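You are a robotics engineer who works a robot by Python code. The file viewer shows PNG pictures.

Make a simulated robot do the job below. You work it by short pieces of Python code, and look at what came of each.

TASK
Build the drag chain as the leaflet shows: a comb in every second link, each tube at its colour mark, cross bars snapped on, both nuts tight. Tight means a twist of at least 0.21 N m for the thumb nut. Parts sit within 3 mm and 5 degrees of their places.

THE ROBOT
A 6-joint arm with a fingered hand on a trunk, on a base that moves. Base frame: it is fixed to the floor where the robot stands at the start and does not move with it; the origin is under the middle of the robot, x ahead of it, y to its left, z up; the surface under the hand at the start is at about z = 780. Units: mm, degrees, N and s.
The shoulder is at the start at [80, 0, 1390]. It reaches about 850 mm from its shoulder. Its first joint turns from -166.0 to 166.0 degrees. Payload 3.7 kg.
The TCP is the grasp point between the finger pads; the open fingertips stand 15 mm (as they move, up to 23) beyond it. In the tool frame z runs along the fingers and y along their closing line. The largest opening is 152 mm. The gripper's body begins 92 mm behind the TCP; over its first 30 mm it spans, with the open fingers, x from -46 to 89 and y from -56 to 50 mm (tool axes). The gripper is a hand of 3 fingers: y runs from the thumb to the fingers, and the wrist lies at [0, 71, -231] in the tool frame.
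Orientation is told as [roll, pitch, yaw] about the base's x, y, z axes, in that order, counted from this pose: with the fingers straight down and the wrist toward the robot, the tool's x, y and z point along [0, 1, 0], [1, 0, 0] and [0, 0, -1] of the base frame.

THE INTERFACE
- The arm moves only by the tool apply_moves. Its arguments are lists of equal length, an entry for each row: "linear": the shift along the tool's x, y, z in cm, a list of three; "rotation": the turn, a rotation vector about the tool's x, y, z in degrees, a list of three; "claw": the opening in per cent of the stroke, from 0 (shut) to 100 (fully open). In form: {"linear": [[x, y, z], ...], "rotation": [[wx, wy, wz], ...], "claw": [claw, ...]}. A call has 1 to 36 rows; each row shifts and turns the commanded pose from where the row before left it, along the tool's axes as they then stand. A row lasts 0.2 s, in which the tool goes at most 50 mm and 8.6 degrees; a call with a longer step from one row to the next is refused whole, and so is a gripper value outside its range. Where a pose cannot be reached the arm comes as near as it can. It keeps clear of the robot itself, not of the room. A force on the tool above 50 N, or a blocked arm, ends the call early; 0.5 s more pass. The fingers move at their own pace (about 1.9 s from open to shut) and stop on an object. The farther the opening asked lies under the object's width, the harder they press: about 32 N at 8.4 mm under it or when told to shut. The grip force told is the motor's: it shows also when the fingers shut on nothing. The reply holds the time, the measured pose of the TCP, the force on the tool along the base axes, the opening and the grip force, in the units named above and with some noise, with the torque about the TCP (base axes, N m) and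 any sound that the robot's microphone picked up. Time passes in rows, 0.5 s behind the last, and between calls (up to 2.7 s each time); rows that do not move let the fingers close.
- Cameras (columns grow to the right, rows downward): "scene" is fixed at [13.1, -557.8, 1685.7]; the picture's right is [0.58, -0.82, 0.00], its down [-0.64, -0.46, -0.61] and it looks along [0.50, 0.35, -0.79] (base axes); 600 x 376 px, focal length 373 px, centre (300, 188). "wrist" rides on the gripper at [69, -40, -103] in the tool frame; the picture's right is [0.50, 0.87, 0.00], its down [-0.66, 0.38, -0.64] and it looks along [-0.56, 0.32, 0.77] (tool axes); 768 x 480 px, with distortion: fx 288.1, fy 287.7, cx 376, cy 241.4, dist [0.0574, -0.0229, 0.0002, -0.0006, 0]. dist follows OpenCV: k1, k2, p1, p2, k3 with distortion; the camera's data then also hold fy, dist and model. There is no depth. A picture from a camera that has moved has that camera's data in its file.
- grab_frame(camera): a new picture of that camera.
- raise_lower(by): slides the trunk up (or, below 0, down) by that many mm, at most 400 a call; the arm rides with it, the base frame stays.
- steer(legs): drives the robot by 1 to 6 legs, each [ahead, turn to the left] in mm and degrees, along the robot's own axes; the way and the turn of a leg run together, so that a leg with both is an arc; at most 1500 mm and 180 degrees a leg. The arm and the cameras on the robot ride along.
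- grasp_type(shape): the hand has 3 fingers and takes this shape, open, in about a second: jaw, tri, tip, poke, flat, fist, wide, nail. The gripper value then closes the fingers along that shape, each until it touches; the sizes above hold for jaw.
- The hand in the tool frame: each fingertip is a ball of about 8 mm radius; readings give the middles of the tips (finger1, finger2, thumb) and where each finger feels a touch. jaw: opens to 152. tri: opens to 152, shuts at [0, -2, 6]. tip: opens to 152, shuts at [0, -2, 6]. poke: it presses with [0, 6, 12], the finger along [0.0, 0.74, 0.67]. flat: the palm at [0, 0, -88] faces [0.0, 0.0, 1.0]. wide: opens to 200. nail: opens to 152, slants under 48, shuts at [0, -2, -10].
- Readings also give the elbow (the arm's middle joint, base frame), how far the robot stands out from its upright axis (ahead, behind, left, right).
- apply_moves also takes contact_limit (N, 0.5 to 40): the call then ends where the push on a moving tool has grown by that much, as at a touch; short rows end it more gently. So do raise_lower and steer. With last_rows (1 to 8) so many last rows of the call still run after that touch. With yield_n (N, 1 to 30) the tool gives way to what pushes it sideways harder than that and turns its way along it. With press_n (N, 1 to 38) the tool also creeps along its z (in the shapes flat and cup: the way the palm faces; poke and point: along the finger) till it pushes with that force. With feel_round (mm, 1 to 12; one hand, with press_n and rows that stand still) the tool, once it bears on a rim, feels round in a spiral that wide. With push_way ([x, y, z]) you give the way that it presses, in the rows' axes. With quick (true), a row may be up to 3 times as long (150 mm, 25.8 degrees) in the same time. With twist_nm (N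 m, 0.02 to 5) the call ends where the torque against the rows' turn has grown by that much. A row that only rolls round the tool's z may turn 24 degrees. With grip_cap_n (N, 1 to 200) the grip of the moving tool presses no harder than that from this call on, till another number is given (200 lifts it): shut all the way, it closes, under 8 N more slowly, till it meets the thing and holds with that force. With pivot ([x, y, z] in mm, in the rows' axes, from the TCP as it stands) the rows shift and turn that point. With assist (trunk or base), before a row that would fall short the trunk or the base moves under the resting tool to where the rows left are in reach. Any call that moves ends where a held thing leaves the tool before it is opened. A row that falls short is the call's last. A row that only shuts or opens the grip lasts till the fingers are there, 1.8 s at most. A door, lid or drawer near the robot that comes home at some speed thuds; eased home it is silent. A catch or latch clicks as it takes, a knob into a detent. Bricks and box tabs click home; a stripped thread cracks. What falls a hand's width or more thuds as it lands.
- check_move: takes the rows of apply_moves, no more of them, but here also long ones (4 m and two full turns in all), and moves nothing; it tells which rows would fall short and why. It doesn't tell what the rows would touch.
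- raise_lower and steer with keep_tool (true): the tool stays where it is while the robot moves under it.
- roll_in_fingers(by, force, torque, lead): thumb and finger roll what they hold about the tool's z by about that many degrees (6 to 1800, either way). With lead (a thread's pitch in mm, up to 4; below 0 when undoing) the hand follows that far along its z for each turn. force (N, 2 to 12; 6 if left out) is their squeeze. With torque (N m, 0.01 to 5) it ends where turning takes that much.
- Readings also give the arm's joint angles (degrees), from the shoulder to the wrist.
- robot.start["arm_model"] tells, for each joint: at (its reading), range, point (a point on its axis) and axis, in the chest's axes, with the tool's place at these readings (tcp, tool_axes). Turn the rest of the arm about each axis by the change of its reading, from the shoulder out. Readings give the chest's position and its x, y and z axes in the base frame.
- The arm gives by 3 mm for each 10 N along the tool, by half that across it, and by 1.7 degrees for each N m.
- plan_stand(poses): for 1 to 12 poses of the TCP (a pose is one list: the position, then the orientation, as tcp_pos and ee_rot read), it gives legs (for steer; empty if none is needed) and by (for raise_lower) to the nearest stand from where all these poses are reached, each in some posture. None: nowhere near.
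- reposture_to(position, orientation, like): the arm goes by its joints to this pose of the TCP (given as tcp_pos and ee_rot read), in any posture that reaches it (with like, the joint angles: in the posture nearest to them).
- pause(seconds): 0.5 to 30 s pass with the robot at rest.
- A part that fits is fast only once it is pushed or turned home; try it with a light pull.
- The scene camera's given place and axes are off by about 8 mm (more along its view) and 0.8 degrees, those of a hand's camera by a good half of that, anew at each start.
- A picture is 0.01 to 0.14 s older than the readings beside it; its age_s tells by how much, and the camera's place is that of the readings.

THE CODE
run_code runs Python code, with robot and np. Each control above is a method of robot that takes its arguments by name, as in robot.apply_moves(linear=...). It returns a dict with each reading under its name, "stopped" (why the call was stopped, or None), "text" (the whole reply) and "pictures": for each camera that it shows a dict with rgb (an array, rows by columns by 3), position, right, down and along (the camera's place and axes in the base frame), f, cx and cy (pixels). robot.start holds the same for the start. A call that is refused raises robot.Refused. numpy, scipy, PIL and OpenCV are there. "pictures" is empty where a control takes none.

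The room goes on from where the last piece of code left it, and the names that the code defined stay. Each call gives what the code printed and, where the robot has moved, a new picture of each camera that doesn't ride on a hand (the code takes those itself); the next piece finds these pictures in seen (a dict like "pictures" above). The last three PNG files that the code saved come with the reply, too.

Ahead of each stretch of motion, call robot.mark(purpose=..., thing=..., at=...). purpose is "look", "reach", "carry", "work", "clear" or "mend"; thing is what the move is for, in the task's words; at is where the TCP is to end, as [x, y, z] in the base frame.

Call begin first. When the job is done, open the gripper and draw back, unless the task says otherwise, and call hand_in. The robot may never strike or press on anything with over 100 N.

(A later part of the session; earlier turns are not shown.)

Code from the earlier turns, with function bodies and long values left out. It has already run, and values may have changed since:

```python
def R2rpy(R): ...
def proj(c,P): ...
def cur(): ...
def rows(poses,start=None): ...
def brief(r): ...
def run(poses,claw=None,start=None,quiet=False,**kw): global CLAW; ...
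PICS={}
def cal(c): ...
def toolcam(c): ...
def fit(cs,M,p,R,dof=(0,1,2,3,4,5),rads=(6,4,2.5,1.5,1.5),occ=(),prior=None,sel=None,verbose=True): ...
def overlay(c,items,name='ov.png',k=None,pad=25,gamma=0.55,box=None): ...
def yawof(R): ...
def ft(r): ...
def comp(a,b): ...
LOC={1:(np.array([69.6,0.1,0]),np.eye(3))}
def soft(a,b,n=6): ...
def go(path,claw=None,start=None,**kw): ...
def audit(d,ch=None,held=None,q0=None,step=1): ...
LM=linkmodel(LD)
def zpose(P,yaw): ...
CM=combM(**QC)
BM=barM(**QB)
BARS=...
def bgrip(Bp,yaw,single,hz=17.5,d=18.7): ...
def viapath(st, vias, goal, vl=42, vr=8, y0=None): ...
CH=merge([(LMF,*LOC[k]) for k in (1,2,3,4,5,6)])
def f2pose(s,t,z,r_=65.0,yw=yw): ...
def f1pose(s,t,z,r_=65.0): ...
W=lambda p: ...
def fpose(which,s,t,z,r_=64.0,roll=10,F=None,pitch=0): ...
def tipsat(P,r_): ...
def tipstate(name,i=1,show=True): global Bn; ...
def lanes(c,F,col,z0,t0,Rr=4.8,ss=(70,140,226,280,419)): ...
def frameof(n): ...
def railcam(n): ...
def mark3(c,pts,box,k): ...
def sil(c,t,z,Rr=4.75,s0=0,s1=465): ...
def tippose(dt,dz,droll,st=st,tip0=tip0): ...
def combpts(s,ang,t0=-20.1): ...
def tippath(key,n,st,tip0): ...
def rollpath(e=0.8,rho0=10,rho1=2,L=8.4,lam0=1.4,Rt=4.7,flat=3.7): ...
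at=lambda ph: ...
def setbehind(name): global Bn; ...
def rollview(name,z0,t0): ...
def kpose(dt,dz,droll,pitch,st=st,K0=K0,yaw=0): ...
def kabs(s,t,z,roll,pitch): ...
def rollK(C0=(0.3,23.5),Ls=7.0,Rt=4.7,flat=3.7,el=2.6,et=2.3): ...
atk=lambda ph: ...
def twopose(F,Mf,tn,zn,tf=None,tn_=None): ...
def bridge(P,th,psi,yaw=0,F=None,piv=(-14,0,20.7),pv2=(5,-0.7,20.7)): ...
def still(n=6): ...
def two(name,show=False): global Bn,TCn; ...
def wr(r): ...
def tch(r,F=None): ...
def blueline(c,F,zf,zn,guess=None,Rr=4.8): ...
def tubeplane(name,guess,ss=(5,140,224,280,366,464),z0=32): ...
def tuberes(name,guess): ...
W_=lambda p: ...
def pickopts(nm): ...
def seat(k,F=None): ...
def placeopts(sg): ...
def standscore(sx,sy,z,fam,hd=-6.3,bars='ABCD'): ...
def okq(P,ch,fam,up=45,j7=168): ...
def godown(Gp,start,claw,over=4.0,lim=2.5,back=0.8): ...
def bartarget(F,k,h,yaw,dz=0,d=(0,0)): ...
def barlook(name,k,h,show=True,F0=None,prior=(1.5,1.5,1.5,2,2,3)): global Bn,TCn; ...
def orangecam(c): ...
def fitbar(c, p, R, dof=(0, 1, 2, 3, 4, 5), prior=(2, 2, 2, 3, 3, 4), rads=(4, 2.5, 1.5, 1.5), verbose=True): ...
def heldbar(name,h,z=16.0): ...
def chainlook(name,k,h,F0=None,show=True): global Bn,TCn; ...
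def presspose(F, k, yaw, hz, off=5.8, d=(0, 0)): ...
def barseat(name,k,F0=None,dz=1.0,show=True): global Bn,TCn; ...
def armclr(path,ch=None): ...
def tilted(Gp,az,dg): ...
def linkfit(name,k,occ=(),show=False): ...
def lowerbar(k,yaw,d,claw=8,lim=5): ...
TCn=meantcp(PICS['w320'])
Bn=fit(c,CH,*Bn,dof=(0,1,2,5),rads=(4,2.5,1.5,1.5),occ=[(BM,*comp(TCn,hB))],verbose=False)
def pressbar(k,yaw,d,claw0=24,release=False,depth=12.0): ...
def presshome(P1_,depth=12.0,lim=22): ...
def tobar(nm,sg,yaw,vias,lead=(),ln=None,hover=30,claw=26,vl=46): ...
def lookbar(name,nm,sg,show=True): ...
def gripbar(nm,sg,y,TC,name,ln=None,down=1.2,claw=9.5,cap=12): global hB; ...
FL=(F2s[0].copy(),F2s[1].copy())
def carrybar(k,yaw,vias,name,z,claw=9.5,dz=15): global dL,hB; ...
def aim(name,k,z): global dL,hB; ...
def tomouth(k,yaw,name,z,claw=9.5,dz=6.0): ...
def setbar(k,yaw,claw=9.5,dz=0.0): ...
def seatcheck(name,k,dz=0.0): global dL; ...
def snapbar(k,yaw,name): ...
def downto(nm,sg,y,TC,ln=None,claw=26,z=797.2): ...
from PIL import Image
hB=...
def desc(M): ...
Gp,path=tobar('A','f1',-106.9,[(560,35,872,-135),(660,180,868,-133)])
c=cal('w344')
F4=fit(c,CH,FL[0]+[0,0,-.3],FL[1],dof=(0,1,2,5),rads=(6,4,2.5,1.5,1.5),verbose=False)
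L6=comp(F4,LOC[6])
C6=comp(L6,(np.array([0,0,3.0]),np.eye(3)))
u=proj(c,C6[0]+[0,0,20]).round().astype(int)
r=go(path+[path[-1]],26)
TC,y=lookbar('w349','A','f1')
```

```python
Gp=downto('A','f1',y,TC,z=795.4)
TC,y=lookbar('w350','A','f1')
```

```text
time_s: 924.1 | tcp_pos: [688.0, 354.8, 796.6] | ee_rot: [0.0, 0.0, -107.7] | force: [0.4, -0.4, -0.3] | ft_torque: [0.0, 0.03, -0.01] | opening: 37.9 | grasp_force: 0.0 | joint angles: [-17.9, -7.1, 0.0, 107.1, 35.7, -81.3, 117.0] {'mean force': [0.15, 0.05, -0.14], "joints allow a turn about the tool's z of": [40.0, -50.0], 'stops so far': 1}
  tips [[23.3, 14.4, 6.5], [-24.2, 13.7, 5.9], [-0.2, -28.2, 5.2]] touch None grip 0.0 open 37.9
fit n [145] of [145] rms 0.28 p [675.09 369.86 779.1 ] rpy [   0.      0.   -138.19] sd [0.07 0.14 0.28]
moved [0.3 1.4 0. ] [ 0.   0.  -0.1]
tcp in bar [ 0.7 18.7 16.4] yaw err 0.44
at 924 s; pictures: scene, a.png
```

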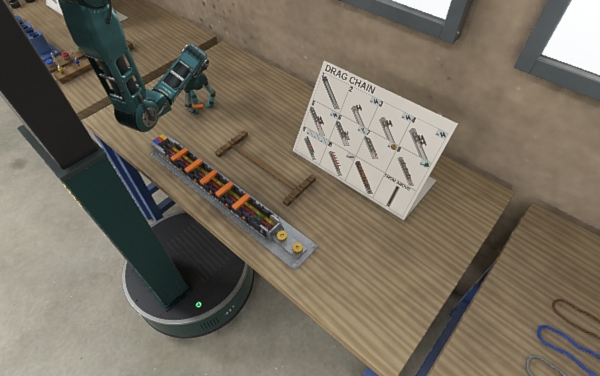

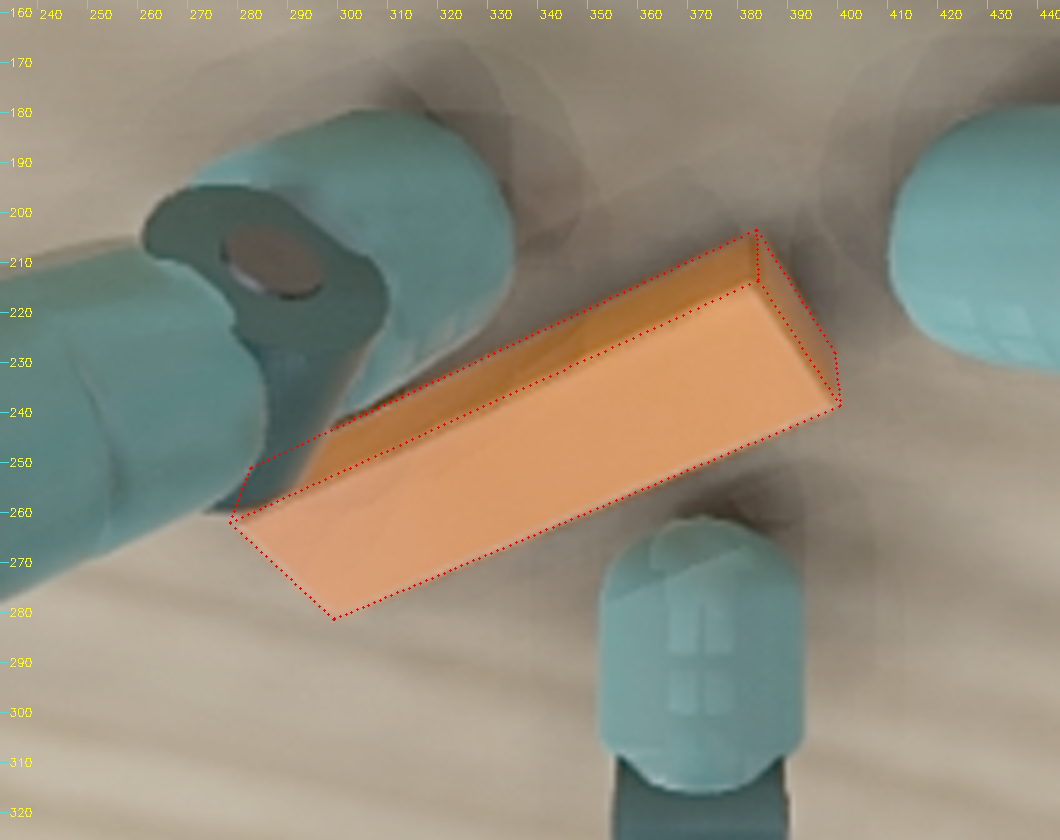

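```python
Gp=bgrip(BARS['A'],y,'f1',hz=TC[0][2]-1.5-779.1,d=20.0)
r=run([Gp,Gp,Gp],26,start=TC,quiet=True); brief(r); ft(r)
TC,y=lookbar('w351','A','f1',show=False)
if r.get('touch'):
    res=gripbar('A','f1',y,TC,'w352',down=1.0)
    if res is not None: hB=heldbar('w352',hB,z=15.6)
```

```text
time_s: 924.8 | tcp_pos: [687.6, 354.9, 796.5] | ee_rot: [-0.1, 0.1, -108.3] | force: [-0.6, -0.6, 4.3] | ft_torque: [-0.03, 0.05, -0.01] | opening: 38.2 | grasp_force: 0.1 | joint angles: [-17.8, -6.9, 0.0, 106.9, 35.5, -81.1, 117.4] {'mean force': [-0.6, -0.11, 3.26], 'touch': [[23.5, 13.7, 15.5], [-22.7, 13.8, 15.9], [0.7, -29.8, 16.9]], "joints allow a turn about the tool's z of": [40.0, -50.0], 'stops so far': 1}
  tips [[23.3, 14.4, 6.5], [-25.5, 13.6, 6.1], [-0.2, -28.2, 5.2]] touch [[23.5, 13.7, 15.5], [-22.7, 13.8, 15.9], [0.7, -29.8, 16.9]] grip 0.1 open 38.2
fit n [148] of [148] rms 0.29 p [673.97 369.38 779.1 ] rpy [   0.      0.   -138.13] sd [0.08 0.17 0.28]
moved [ 1.2 -0.4  0. ] [0.  0.  0.1]
tcp in bar [ 0.  20.3 16.8] yaw err -0.19
time_s: 926.9 | tcp_pos: [686.4, 355.9, 795.1] | ee_rot: [0.1, 0.1, -108.2] | force: [1.3, -0.6, 2.7] | ft_torque: [0.02, 0.04, 0.01] | opening: 24.3 | grasp_force: 10.9 | joint angles: [-17.8, -7.1, 0.0, 106.7, 35.6, -80.7, 117.0] {'mean force': [0.11, -0.41, 2.35], 'touch': [[5.5, 3.2, 3.4], [-10.2, 3.0, 3.2], [-3.5, -10.9, 4.7]], "joints allow a turn about the tool's z of": [40.0, -50.0], 'stops so far': 1}
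  tips [[12.7, 6.8, 2.3], [-13.3, 7.0, 3.2], [0.6, -15.6, 4.0]] touch [[5.5, 3.2, 3.4], [-10.2, 3.0, 3.2], [-3.5, -10.9, 4.7]] grip 10.9 open 24.3
  tips [[10.7, 7.2, 3.4], [-13.3, 7.0, 3.2], [-0.2, -16.8, 4.8]] touch [[5.8, 2.7, 2.8], [-10.1, 3.4, 3.9], [-2.6, -11.2, 3.9]] grip 8.4 open 23.6
fit n [40] of [44] rms 0.36 p [-18.11 -11.49  15.27] rpy [179.56  -0.63 121.71] sd [0.9  0.8  1.25 1.49 2.18 0.81]
h0 [-16.   -8.9  16. ] -> [-1.2 -3.1  0.7] [-0.4  0.8 -1.8]
held [-17.87 -11.55  14.99] 121.94 | [-18.71 -11.3   14.99] 120.34
held [-18.88 -11.7   15.6 ] 121.48 | [-19.38 -11.16  15.6 ] 120.25
at 928 s; pictures: scene, a.png
```

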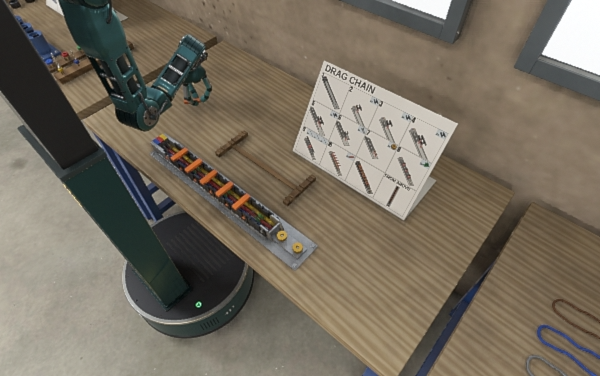

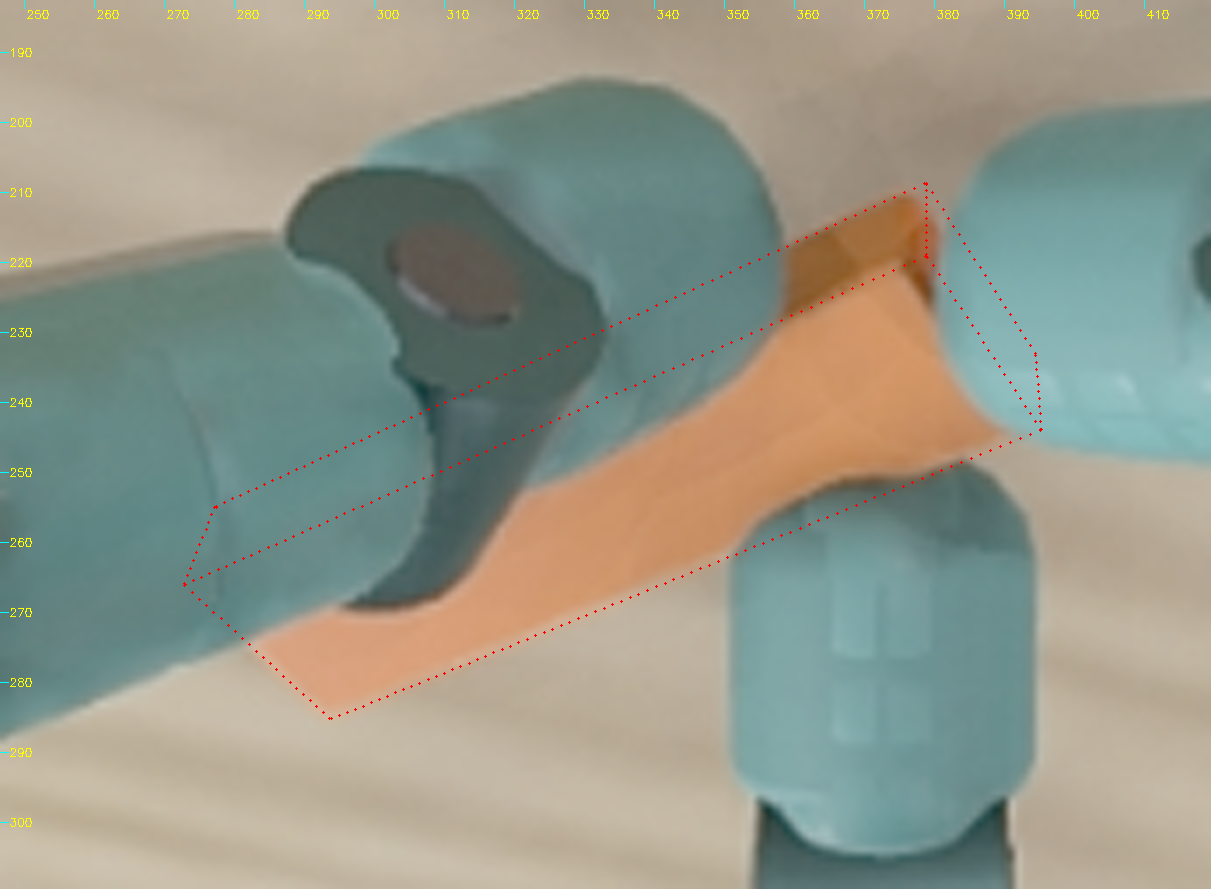

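```python
ct=toolcam(PICS['w352'])
for z_ in (15.6,16.2,16.8):
    h_=heldbar('w352',hB,z=z_)
h_=heldbar('w352',hB,z=16.2); overlay(ct,[(BM,*h_)],'a.png',k=7)
st=cur(); GT=bartarget(FL,6,h_,113.7); HT=(GT[0]+[0,0,15],GT[1]); print(GT[0].round(1),R2rpy(GT[1]).round(1))
vias=[(665,170,868,-135),(560,-15,876,-146)]
path=viapath(st,vias,HT,vl=44); audit(path); print(len(path),armclr(path)); print(np.array([np.r_[p_[0],R2rpy(p_[1])[2]] for p_ in path]).round())
```

```text
held [-18.87 -11.69  15.6 ] 121.48 | [-19.37 -11.16  15.6 ] 120.21
held [-19.38 -11.45  16.2 ] 121.3 | [-19.97 -11.    16.2 ] 120.13
held [-20.09 -11.41  16.8 ] 121.19 | [-20.68 -10.96  16.8 ] 119.88
held [-19.38 -11.45  16.2 ] 121.3 | [-19.97 -11.    16.2 ] 120.13
[ 396.9 -127.9  827.1] [  0.    0.  114.4]
q min [-15. -11. 106.  21. -92. 123.] max [ 89.   4. 128.  34. -75. 148.] jump 7.2 leaf 106.0 wall 290.0 low [810, 827, 843, 853, 860, 862, 859, 850, 836, 825]
20 [324, 305, 289, 276, 267, 261, 258, 258, 260, 265, 270, 278, 288, 300, 315, 331, 347, 360, 364, 365]
[[ 685.  339.  828. -112.]
 [ 684.  306.  837. -120.]
 [ 681.  273.  846. -127.]
 [ 678.  240.  853. -135.]
 [ 673.  209.  861. -143.]
 [ 667.  178.  867. -150.]
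 [ 659.  149.  871. -158.]
 [ 649.  121.  875. -165.]
 [ 638.   94.  878. -173.]
 [ 625.   68.  879.  179.]
 [ 609.   43.  880.  172.]
 [ 591.   18.  879.  164.]
 [ 569.   -6.  877.  156.]
 [ 545.  -29.  874.  149.]
 [ 516.  -52.  868.  141.]
 [ 484.  -75.  862.  133.]
 [ 449.  -96.  854.  126.]
 [ 414. -118.  846.  118.]
 [ 401. -125.  843.  115.]
 [ 397. -128.  842.  114.]]
at 928 s; pictures: a.png
```

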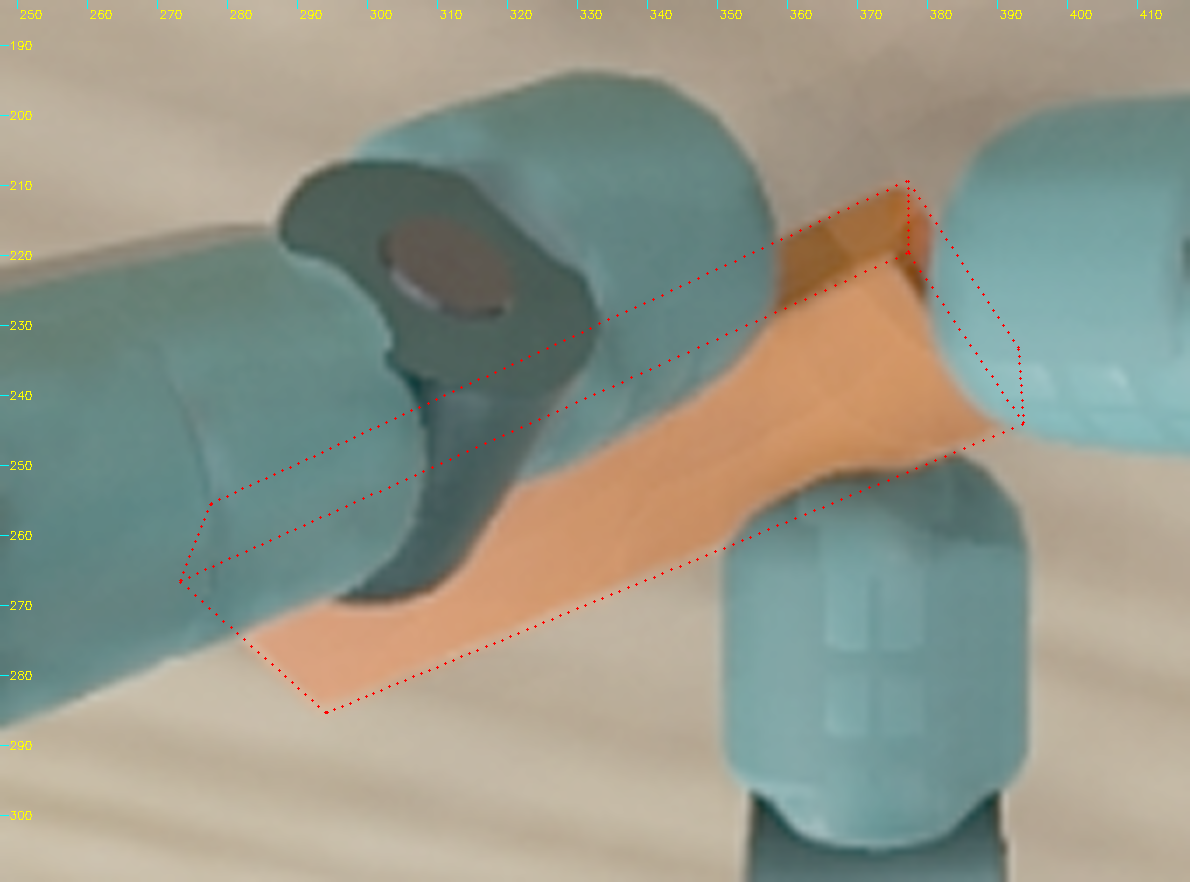

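```python
hB=h_
off,er=carrybar(6,113.7,vias,'w353',16.2)
```

```text
q min [-15. -11. 106.  21. -92. 123.] max [ 89.   4. 128.  34. -75. 148.] jump 7.2 leaf 106.0 wall 290.0 low [810, 827, 843, 853, 860, 862, 859, 850, 836, 825]
20 arm 258
time_s: 932.9 | tcp_pos: [399.6, -128.0, 839.3] | ee_rot: [-0.4, 0.1, 114.6] | force: [0.3, 0.7, -0.8] | ft_torque: [0.0, 0.02, 0.01] | opening: 23.4 | grasp_force: 8.5 | joint angles: [88.6, 3.6, 0.0, 104.8, 21.2, -74.0, 148.3] {'touch': [[5.9, 2.1, 3.4], [-10.2, 2.3, 3.2], [-2.6, -11.7, 3.3]], "joints allow a turn about the tool's z of": [20.0, -70.0], 'stops so far': 1}
   err [ 2.7 -0.1 -2.8] [ 0.07 -0.41  0.24]
  tips [[12.1, 7.0, 3.1], [-13.3, 7.0, 3.2], [-0.4, -15.9, 4.6]] touch [[5.9, 2.1, 3.4], [-10.2, 2.3, 3.2], [-2.6, -11.7, 3.3]] grip 8.5 open 23.4
held [-20.29 -11.71  16.2 ] 119.93 | [-19.95 -11.25  16.2 ] 120.32
frame [-0.3  0.7  0.8] [ 0.    0.   -0.15] | bar off seat [-1.38  1.8  11.24] rot [0.37 0.08 0.72]
link 6 shift [0.05 0.  ]
   => off link [-1.43  1.8  11.24]
at 933 s; pictures: scene, a.png
```

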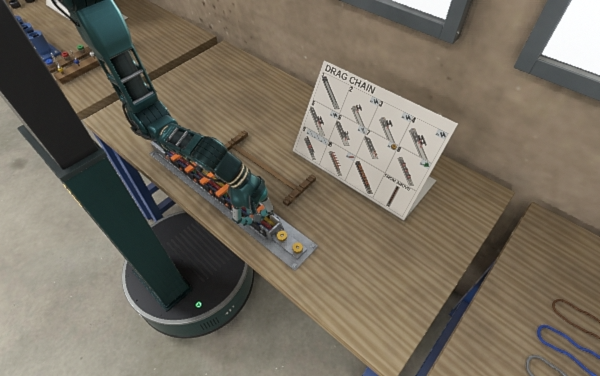

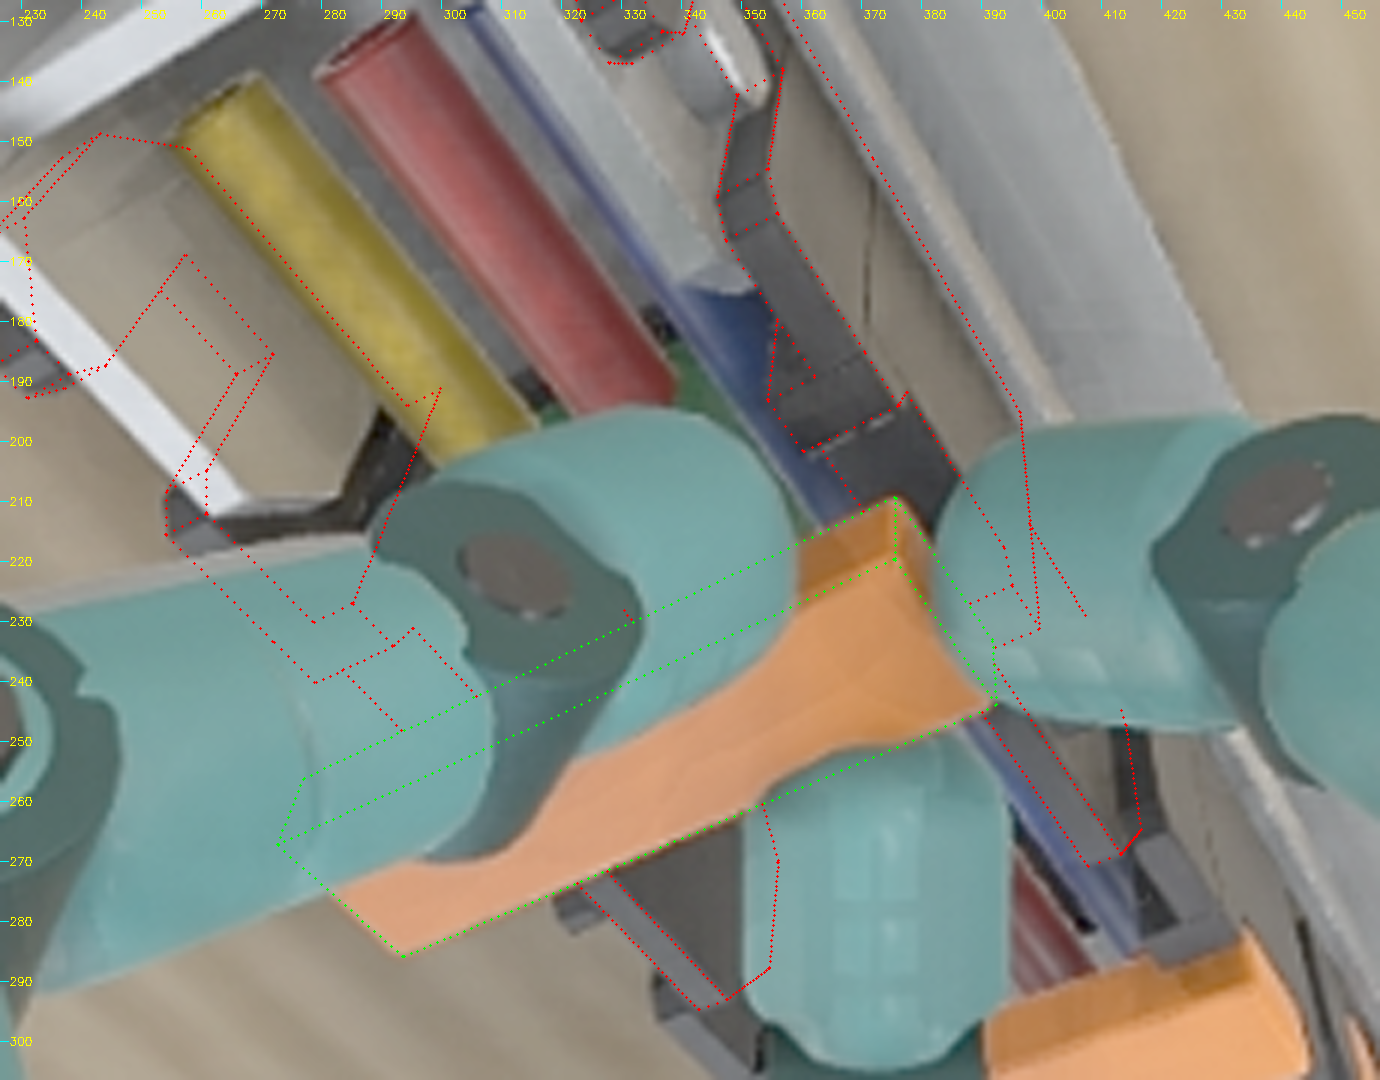

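```python
off,er=tomouth(6,113.7,'w354',16.2)
```

```text
time_s: 934.4 | tcp_pos: [397.2, -131.0, 834.4] | ee_rot: [-0.2, 0.1, 113.6] | force: [-0.3, -0.7, -0.1] | ft_torque: [0.02, -0.01, 0.01] | opening: 24.0 | grasp_force: 8.8 | joint angles: [88.8, 3.6, 0.0, 103.8, 20.8, -72.9, 148.7] {'touch': [[6.4, 3.2, 2.8], [-9.9, 3.6, 2.4], [-2.5, -11.7, 4.8]], "joints allow a turn about the tool's z of": [20.0, -80.0], 'stops so far': 1}
held [-20.13 -11.73  16.2 ] 120.1 | [-19.95 -11.39  16.2 ] 120.22
frame [-2.3  0.9  1.3] [ 0.    0.   -0.35] | bar off seat [3.97 1.11 5.75] rot [ 0.27  0.01 -0.13]
link 6 shift [0.02 0.2 ]
   => off link [3.96 0.92 5.75]
at 934 s; pictures: scene, a.png
```

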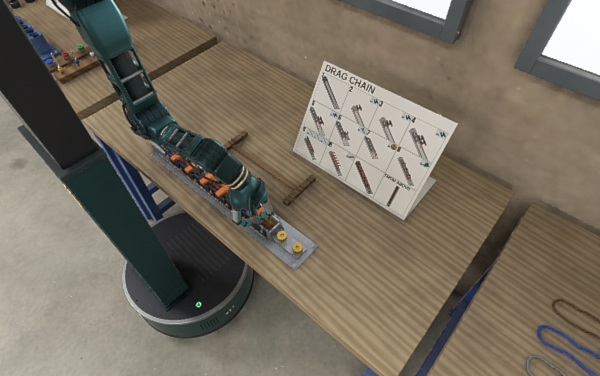

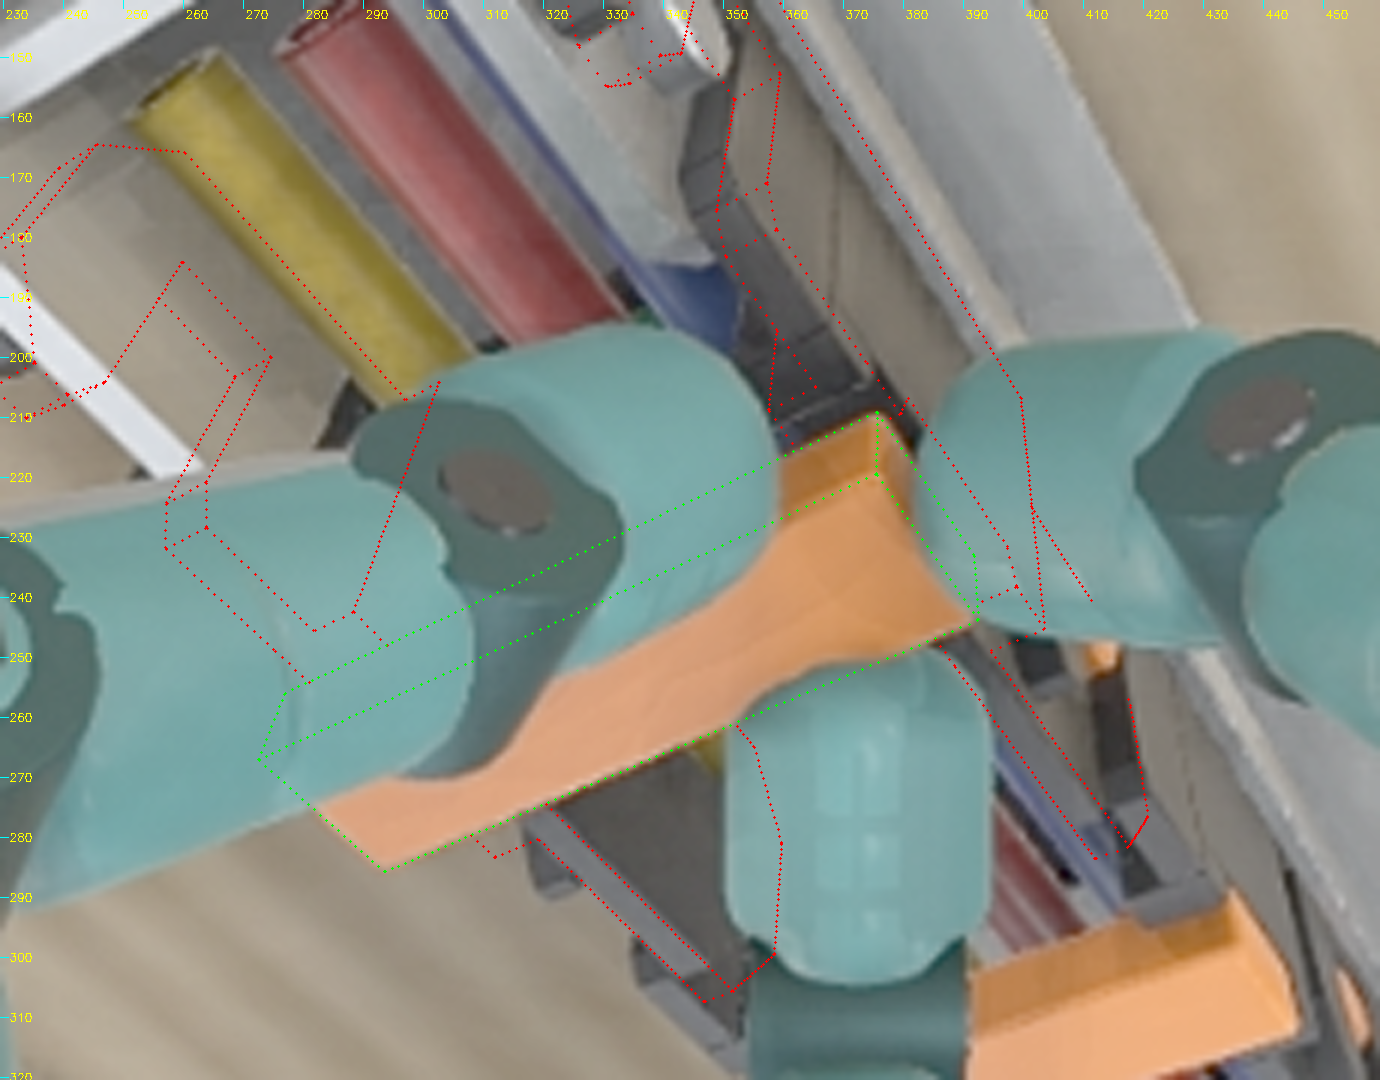

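```python
for dx in (2.0,3.5,5.0):
    F0=comp(FL,(np.array([dx,1.0,0.5]),np.eye(3)))
    off,er=chainlook('w354',6,hB,F0=F0,show=False)
dL=linkfit('w354',6,[(BM,*comp(TCn,hB))],True); print(off-[dL[0],dL[1],0])
```

```text
frame [ 0.8  1.1 -0.3] [ 0.    0.   -0.18] | bar off seat [ 0.88 -0.31  7.36] rot [ 0.27  0.01 -0.29]
frame [ 0.8  1.1 -0.3] [ 0.    0.   -0.18] | bar off seat [ 0.89 -0.31  7.36] rot [ 0.27  0.01 -0.29]
frame [ 0.8  1.1 -0.3] [ 0.    0.   -0.18] | bar off seat [ 0.89 -0.32  7.37] rot [ 0.27  0.01 -0.29]
link 6 shift [ 0.12 -0.02]
[ 0.77059286 -0.30102711  7.37180905]
at 934 s; pictures: a.png
```

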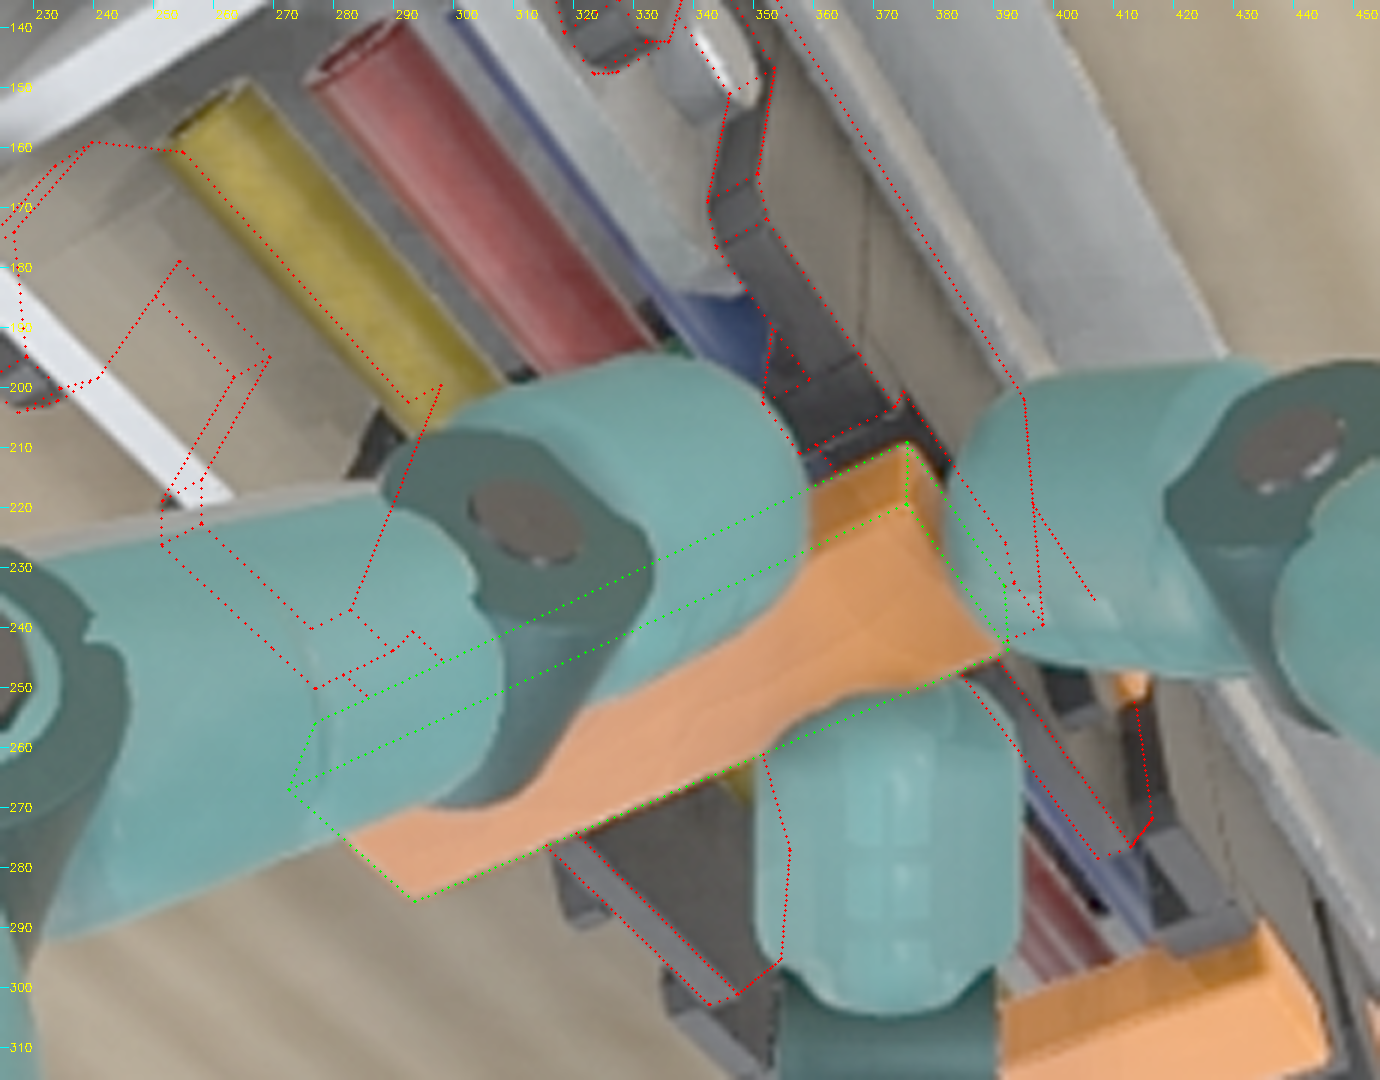

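```python
FL=comp(FL,(np.array([1.8,0.5,0]),np.eye(3)))
r=setbar(6,113.7,dz=0.5)
if np.linalg.norm(r['force'])<12:
    st=cur(); r=run([st,st,st],[17,24,29],start=st); ft(r); e=seatcheck('w355',6,1.0)
```

```text
time_s: 936.1 | tcp_pos: [396.7, -128.2, 830.1] | ee_rot: [0.2, -0.3, 114.0] | force: [0.6, 1.3, 7.5] | ft_torque: [0.06, -0.04, 0.02] | opening: 24.3 | grasp_force: 12.3 | joint angles: [88.4, 3.4, 0.0, 103.0, 20.4, -72.2, 148.1] {'mean force': [0.37, 1.22, 6.77], 'touch': [[6.5, 2.8, 3.6], [-8.7, 5.5, 6.2], [-1.7, -11.4, 4.1]], "joints allow a turn about the tool's z of": [20.0, -80.0], 'stops so far': 1}
  tips [[11.6, 6.0, 2.9], [-11.8, 7.7, 2.0], [-0.4, -15.9, 4.6]] touch [[6.5, 2.8, 3.6], [-8.7, 5.5, 6.2], [-1.7, -11.4, 4.1]] grip 12.3 open 24.3
time_s: 938.5 | tcp_pos: [396.5, -128.2, 830.6] | ee_rot: [0.4, -0.3, 114.1] | force: [-0.1, 0.3, 0.0] | ft_torque: [0.0, 0.03, 0.0] | opening: 44.5 | grasp_force: 0.2 | joint angles: [88.4, 3.3, 0.0, 103.3, 20.3, -72.4, 148.1] {'mean force': [-0.08, -0.36, 0.55], "joints allow a turn about the tool's z of": [20.0, -80.0], 'stops so far': 1}
   err [-0.2  0.   0.5] [-0.08  0.18  0.1 ]
  tips [[26.0, 15.5, 6.5], [-25.7, 14.9, 5.9], [-0.2, -30.3, 5.1]] touch None grip 0.2 open 44.5
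frame [-0.1  1.1 -0.2] [ 0.    0.   -0.23] | bar off seat [-0.07 -0.18  1.16] rot [-0.4  -0.    0.18] ends dz near,far [1.3 1. ]
link 6 shift [-0.2   0.11]
   bar on link [-0.04 -0.13  0.9 ] rot [-0.13 -0.    0.02]
at 938 s; pictures: scene, a.png
```

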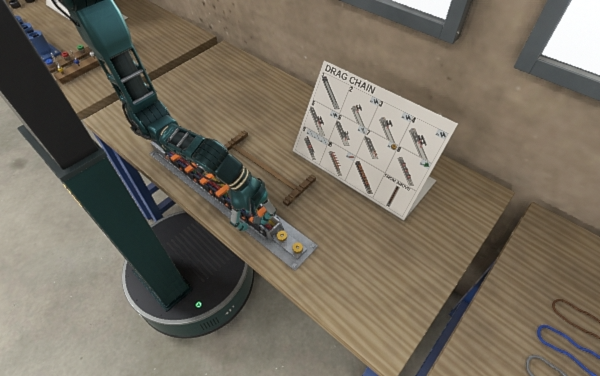

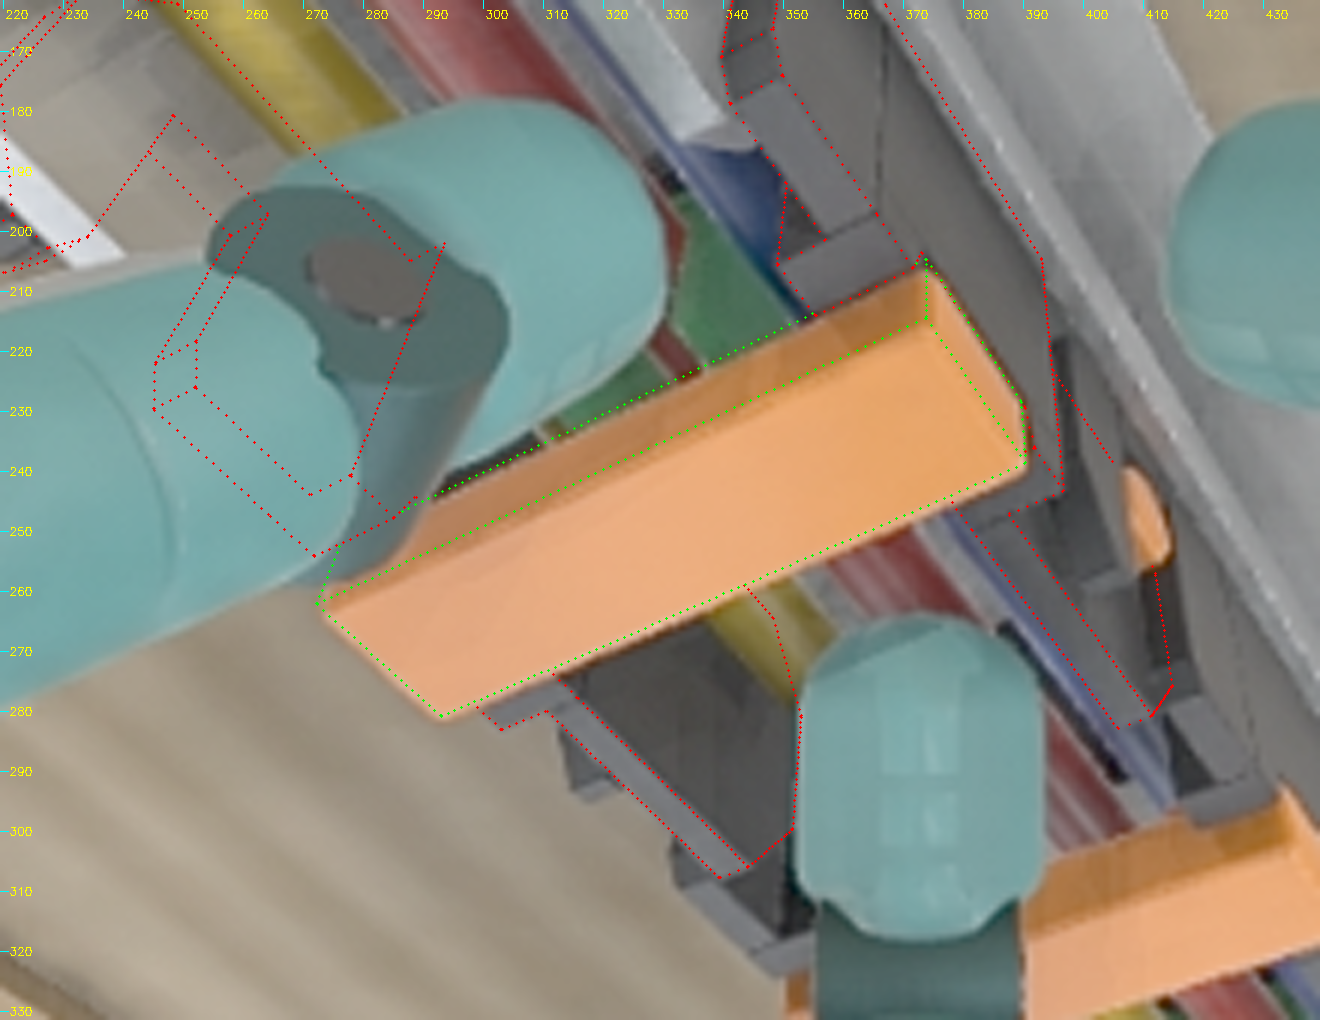

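```python
pressbar.__defaults__=(29,False,12.0)
ok=snapbar(6,yawof(Bn[1])-120,'w356'); print(ok)
```

```text
time_s: 940.8 | tcp_pos: [422.2, -128.0, 839.0] | ee_rot: [0.2, 0.3, 143.5] | force: [0.9, -1.0, 4.1] | ft_torque: [-0.02, 0.02, -0.01] | opening: 0.0 | grasp_force: 27.8 | joint angles: [88.8, 7.1, 0.0, 100.5, 34.6, -86.1, 122.9] {"joints allow a turn about the tool's z of": [40.0, -50.0], 'heard': 'snap', 'stops so far': 1}
   err [ 1. -2. -2.] [-0.34 -0.12 -0.12]
time_s: 943.1 | tcp_pos: [420.4, -126.2, 837.9] | ee_rot: [-0.1, 0.2, 143.3] | force: [-3.0, 4.3, 20.9] | ft_torque: [0.01, 0.05, -0.03] | opening: 0.0 | grasp_force: 31.8 | joint angles: [88.9, 7.2, 0.0, 99.8, 34.6, -86.0, 122.8] {'mean force': [-2.77, 4.19, 20.43], "joints allow a turn about the tool's z of": [40.0, -50.0], 'stops so far': 1}
HEARD None
False
at 943 s; pictures: scene
```

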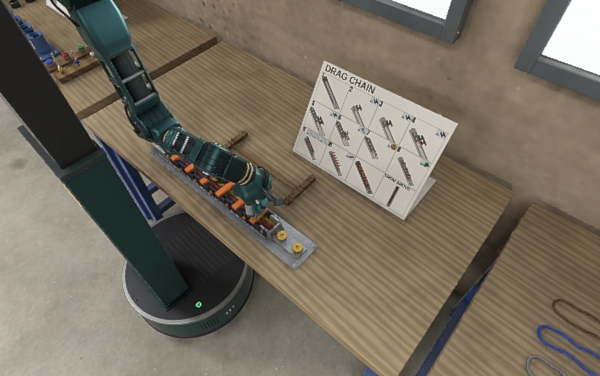

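```python
robot.mark(purpose='clear',thing='cross bar',at=(cur()[0]+[0,0,20]).round().tolist())
st=cur(); G_=(st[0]+[0,0,24],st[1]); r=run(soft(st,G_,3)+[G_],[0,4,16,26],start=st,quiet=True); brief(r); e=seatcheck('w356',6,0.0)
```

```text
time_s: 944.6 | tcp_pos: [421.6, -123.8, 852.0] | ee_rot: [-0.5, -0.1, 143.4] | force: [-0.3, -0.1, 1.0] | ft_torque: [0.0, 0.02, 0.0] | opening: 40.4 | grasp_force: 0.1 | joint angles: [88.9, 7.3, 0.0, 103.0, 34.5, -89.1, 124.9] {"joints allow a turn about the tool's z of": [40.0, -40.0], 'stops so far': 1}
frame [-1.3 -0.7  0.2] [0.   0.   0.04] | bar off seat [ 0.16  0.67 -0.46] rot [-0.79 -0.    0.21] ends dz near,far [-0.1 -0.8]
link 6 shift [-0.06  0.05]
   bar on link [ 0.02 -0.07 -0.88] rot [ 0.26  0.   -0.1 ]
at 945 s; pictures: scene, a.png
```

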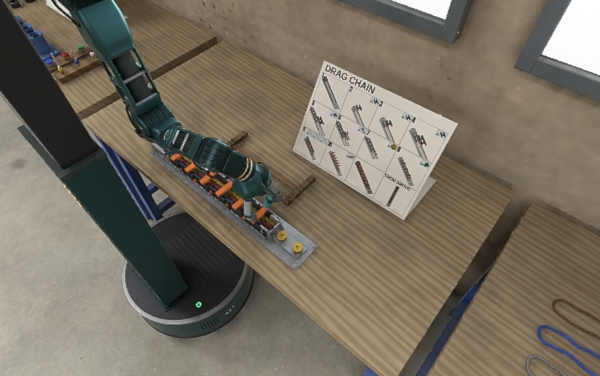

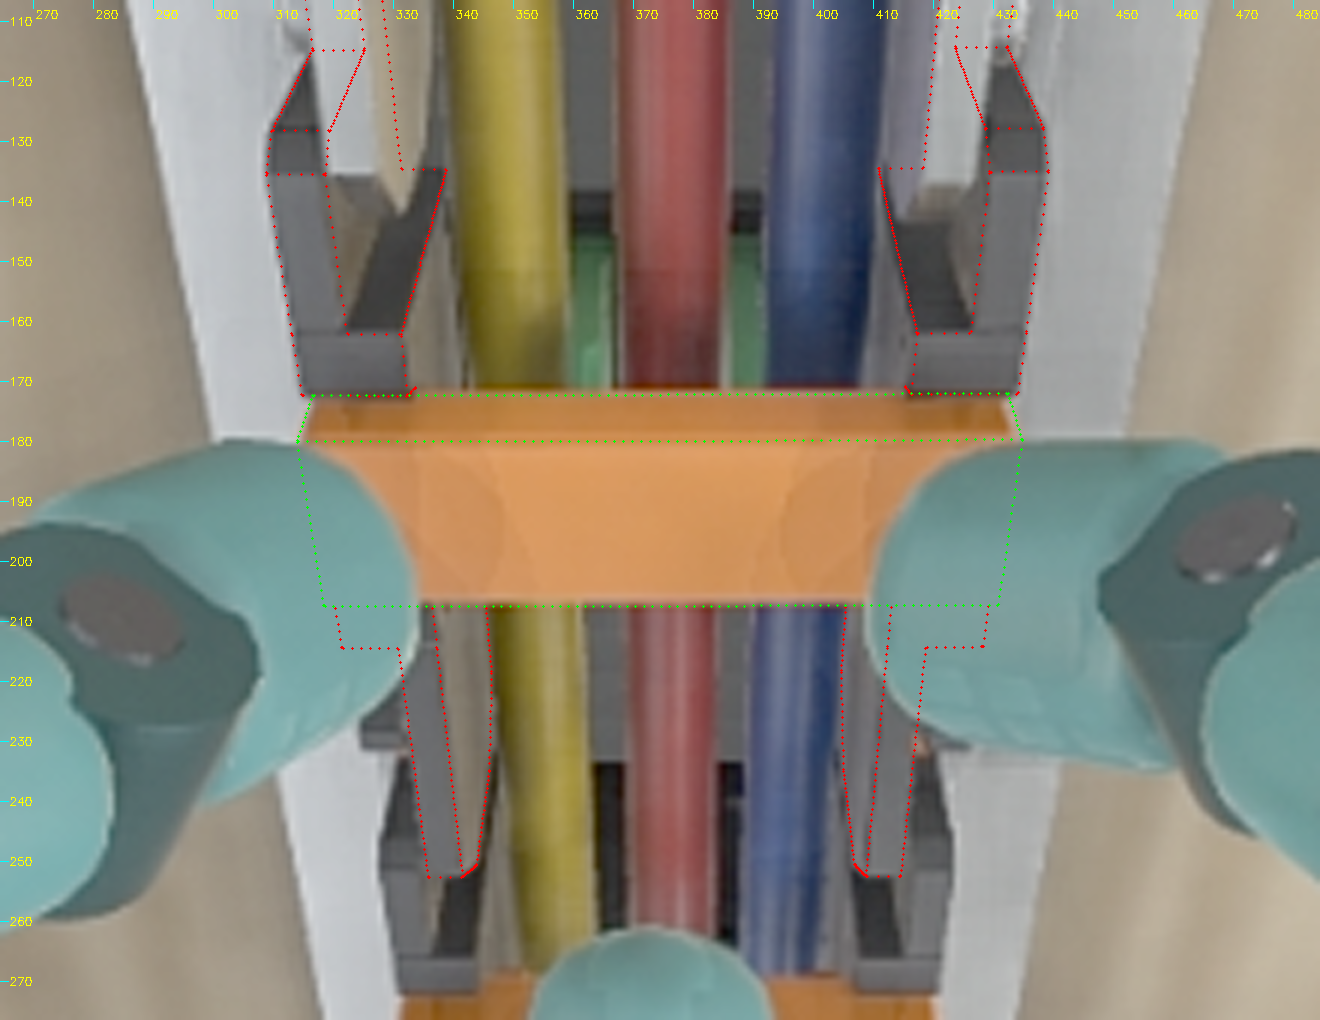

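```python
a=PICS['w356']['rgb']; Image.fromarray((255*(a/255.)**0.8).astype(np.uint8)).resize((1536,960),Image.BICUBIC).save('b.png')
st=cur(); goal=zpose((500,-60,985),143.6)
path=viapath(st,[((st[0]+[6,4,45]),st[1])],goal,vl=30); audit(path); print(armclr(path)); print(np.array([np.r_[p_[0],R2rpy(p_[1])[2]] for p_ in path]).round())
L,Wr=rows(path); print(robot.check_move(linear=L,rotation=Wr,claw=[26]*len(L))['text'])
```

```text
q min [  74.    8.  106.   30. -111.  127.] max [ 89.   9. 135.  34. -92. 152.] jump 5.7 leaf 234.0 wall 491.0 low [848, 877, 904, 925, 943, 959, 965, 967]
[370, 374, 374, 373, 370, 367, 365, 365]
[[ 423. -123.  867.  143.]
 [ 427. -120.  896.  143.]
 [ 438. -112.  922.  143.]
 [ 453.  -99.  943.  143.]
 [ 471.  -84.  961.  144.]
 [ 490.  -68.  977.  144.]
 [ 498.  -62.  983.  144.]
 [ 500.  -60.  985.  144.]]
every row is in reach
fingertips at the last pose, as now bent (base frame): [[474.0, -71.0, 979.0], [502.0, -33.0, 979.0], [522.0, -77.0, 979.0]]
at 945 s; pictures: scene, b.png
```

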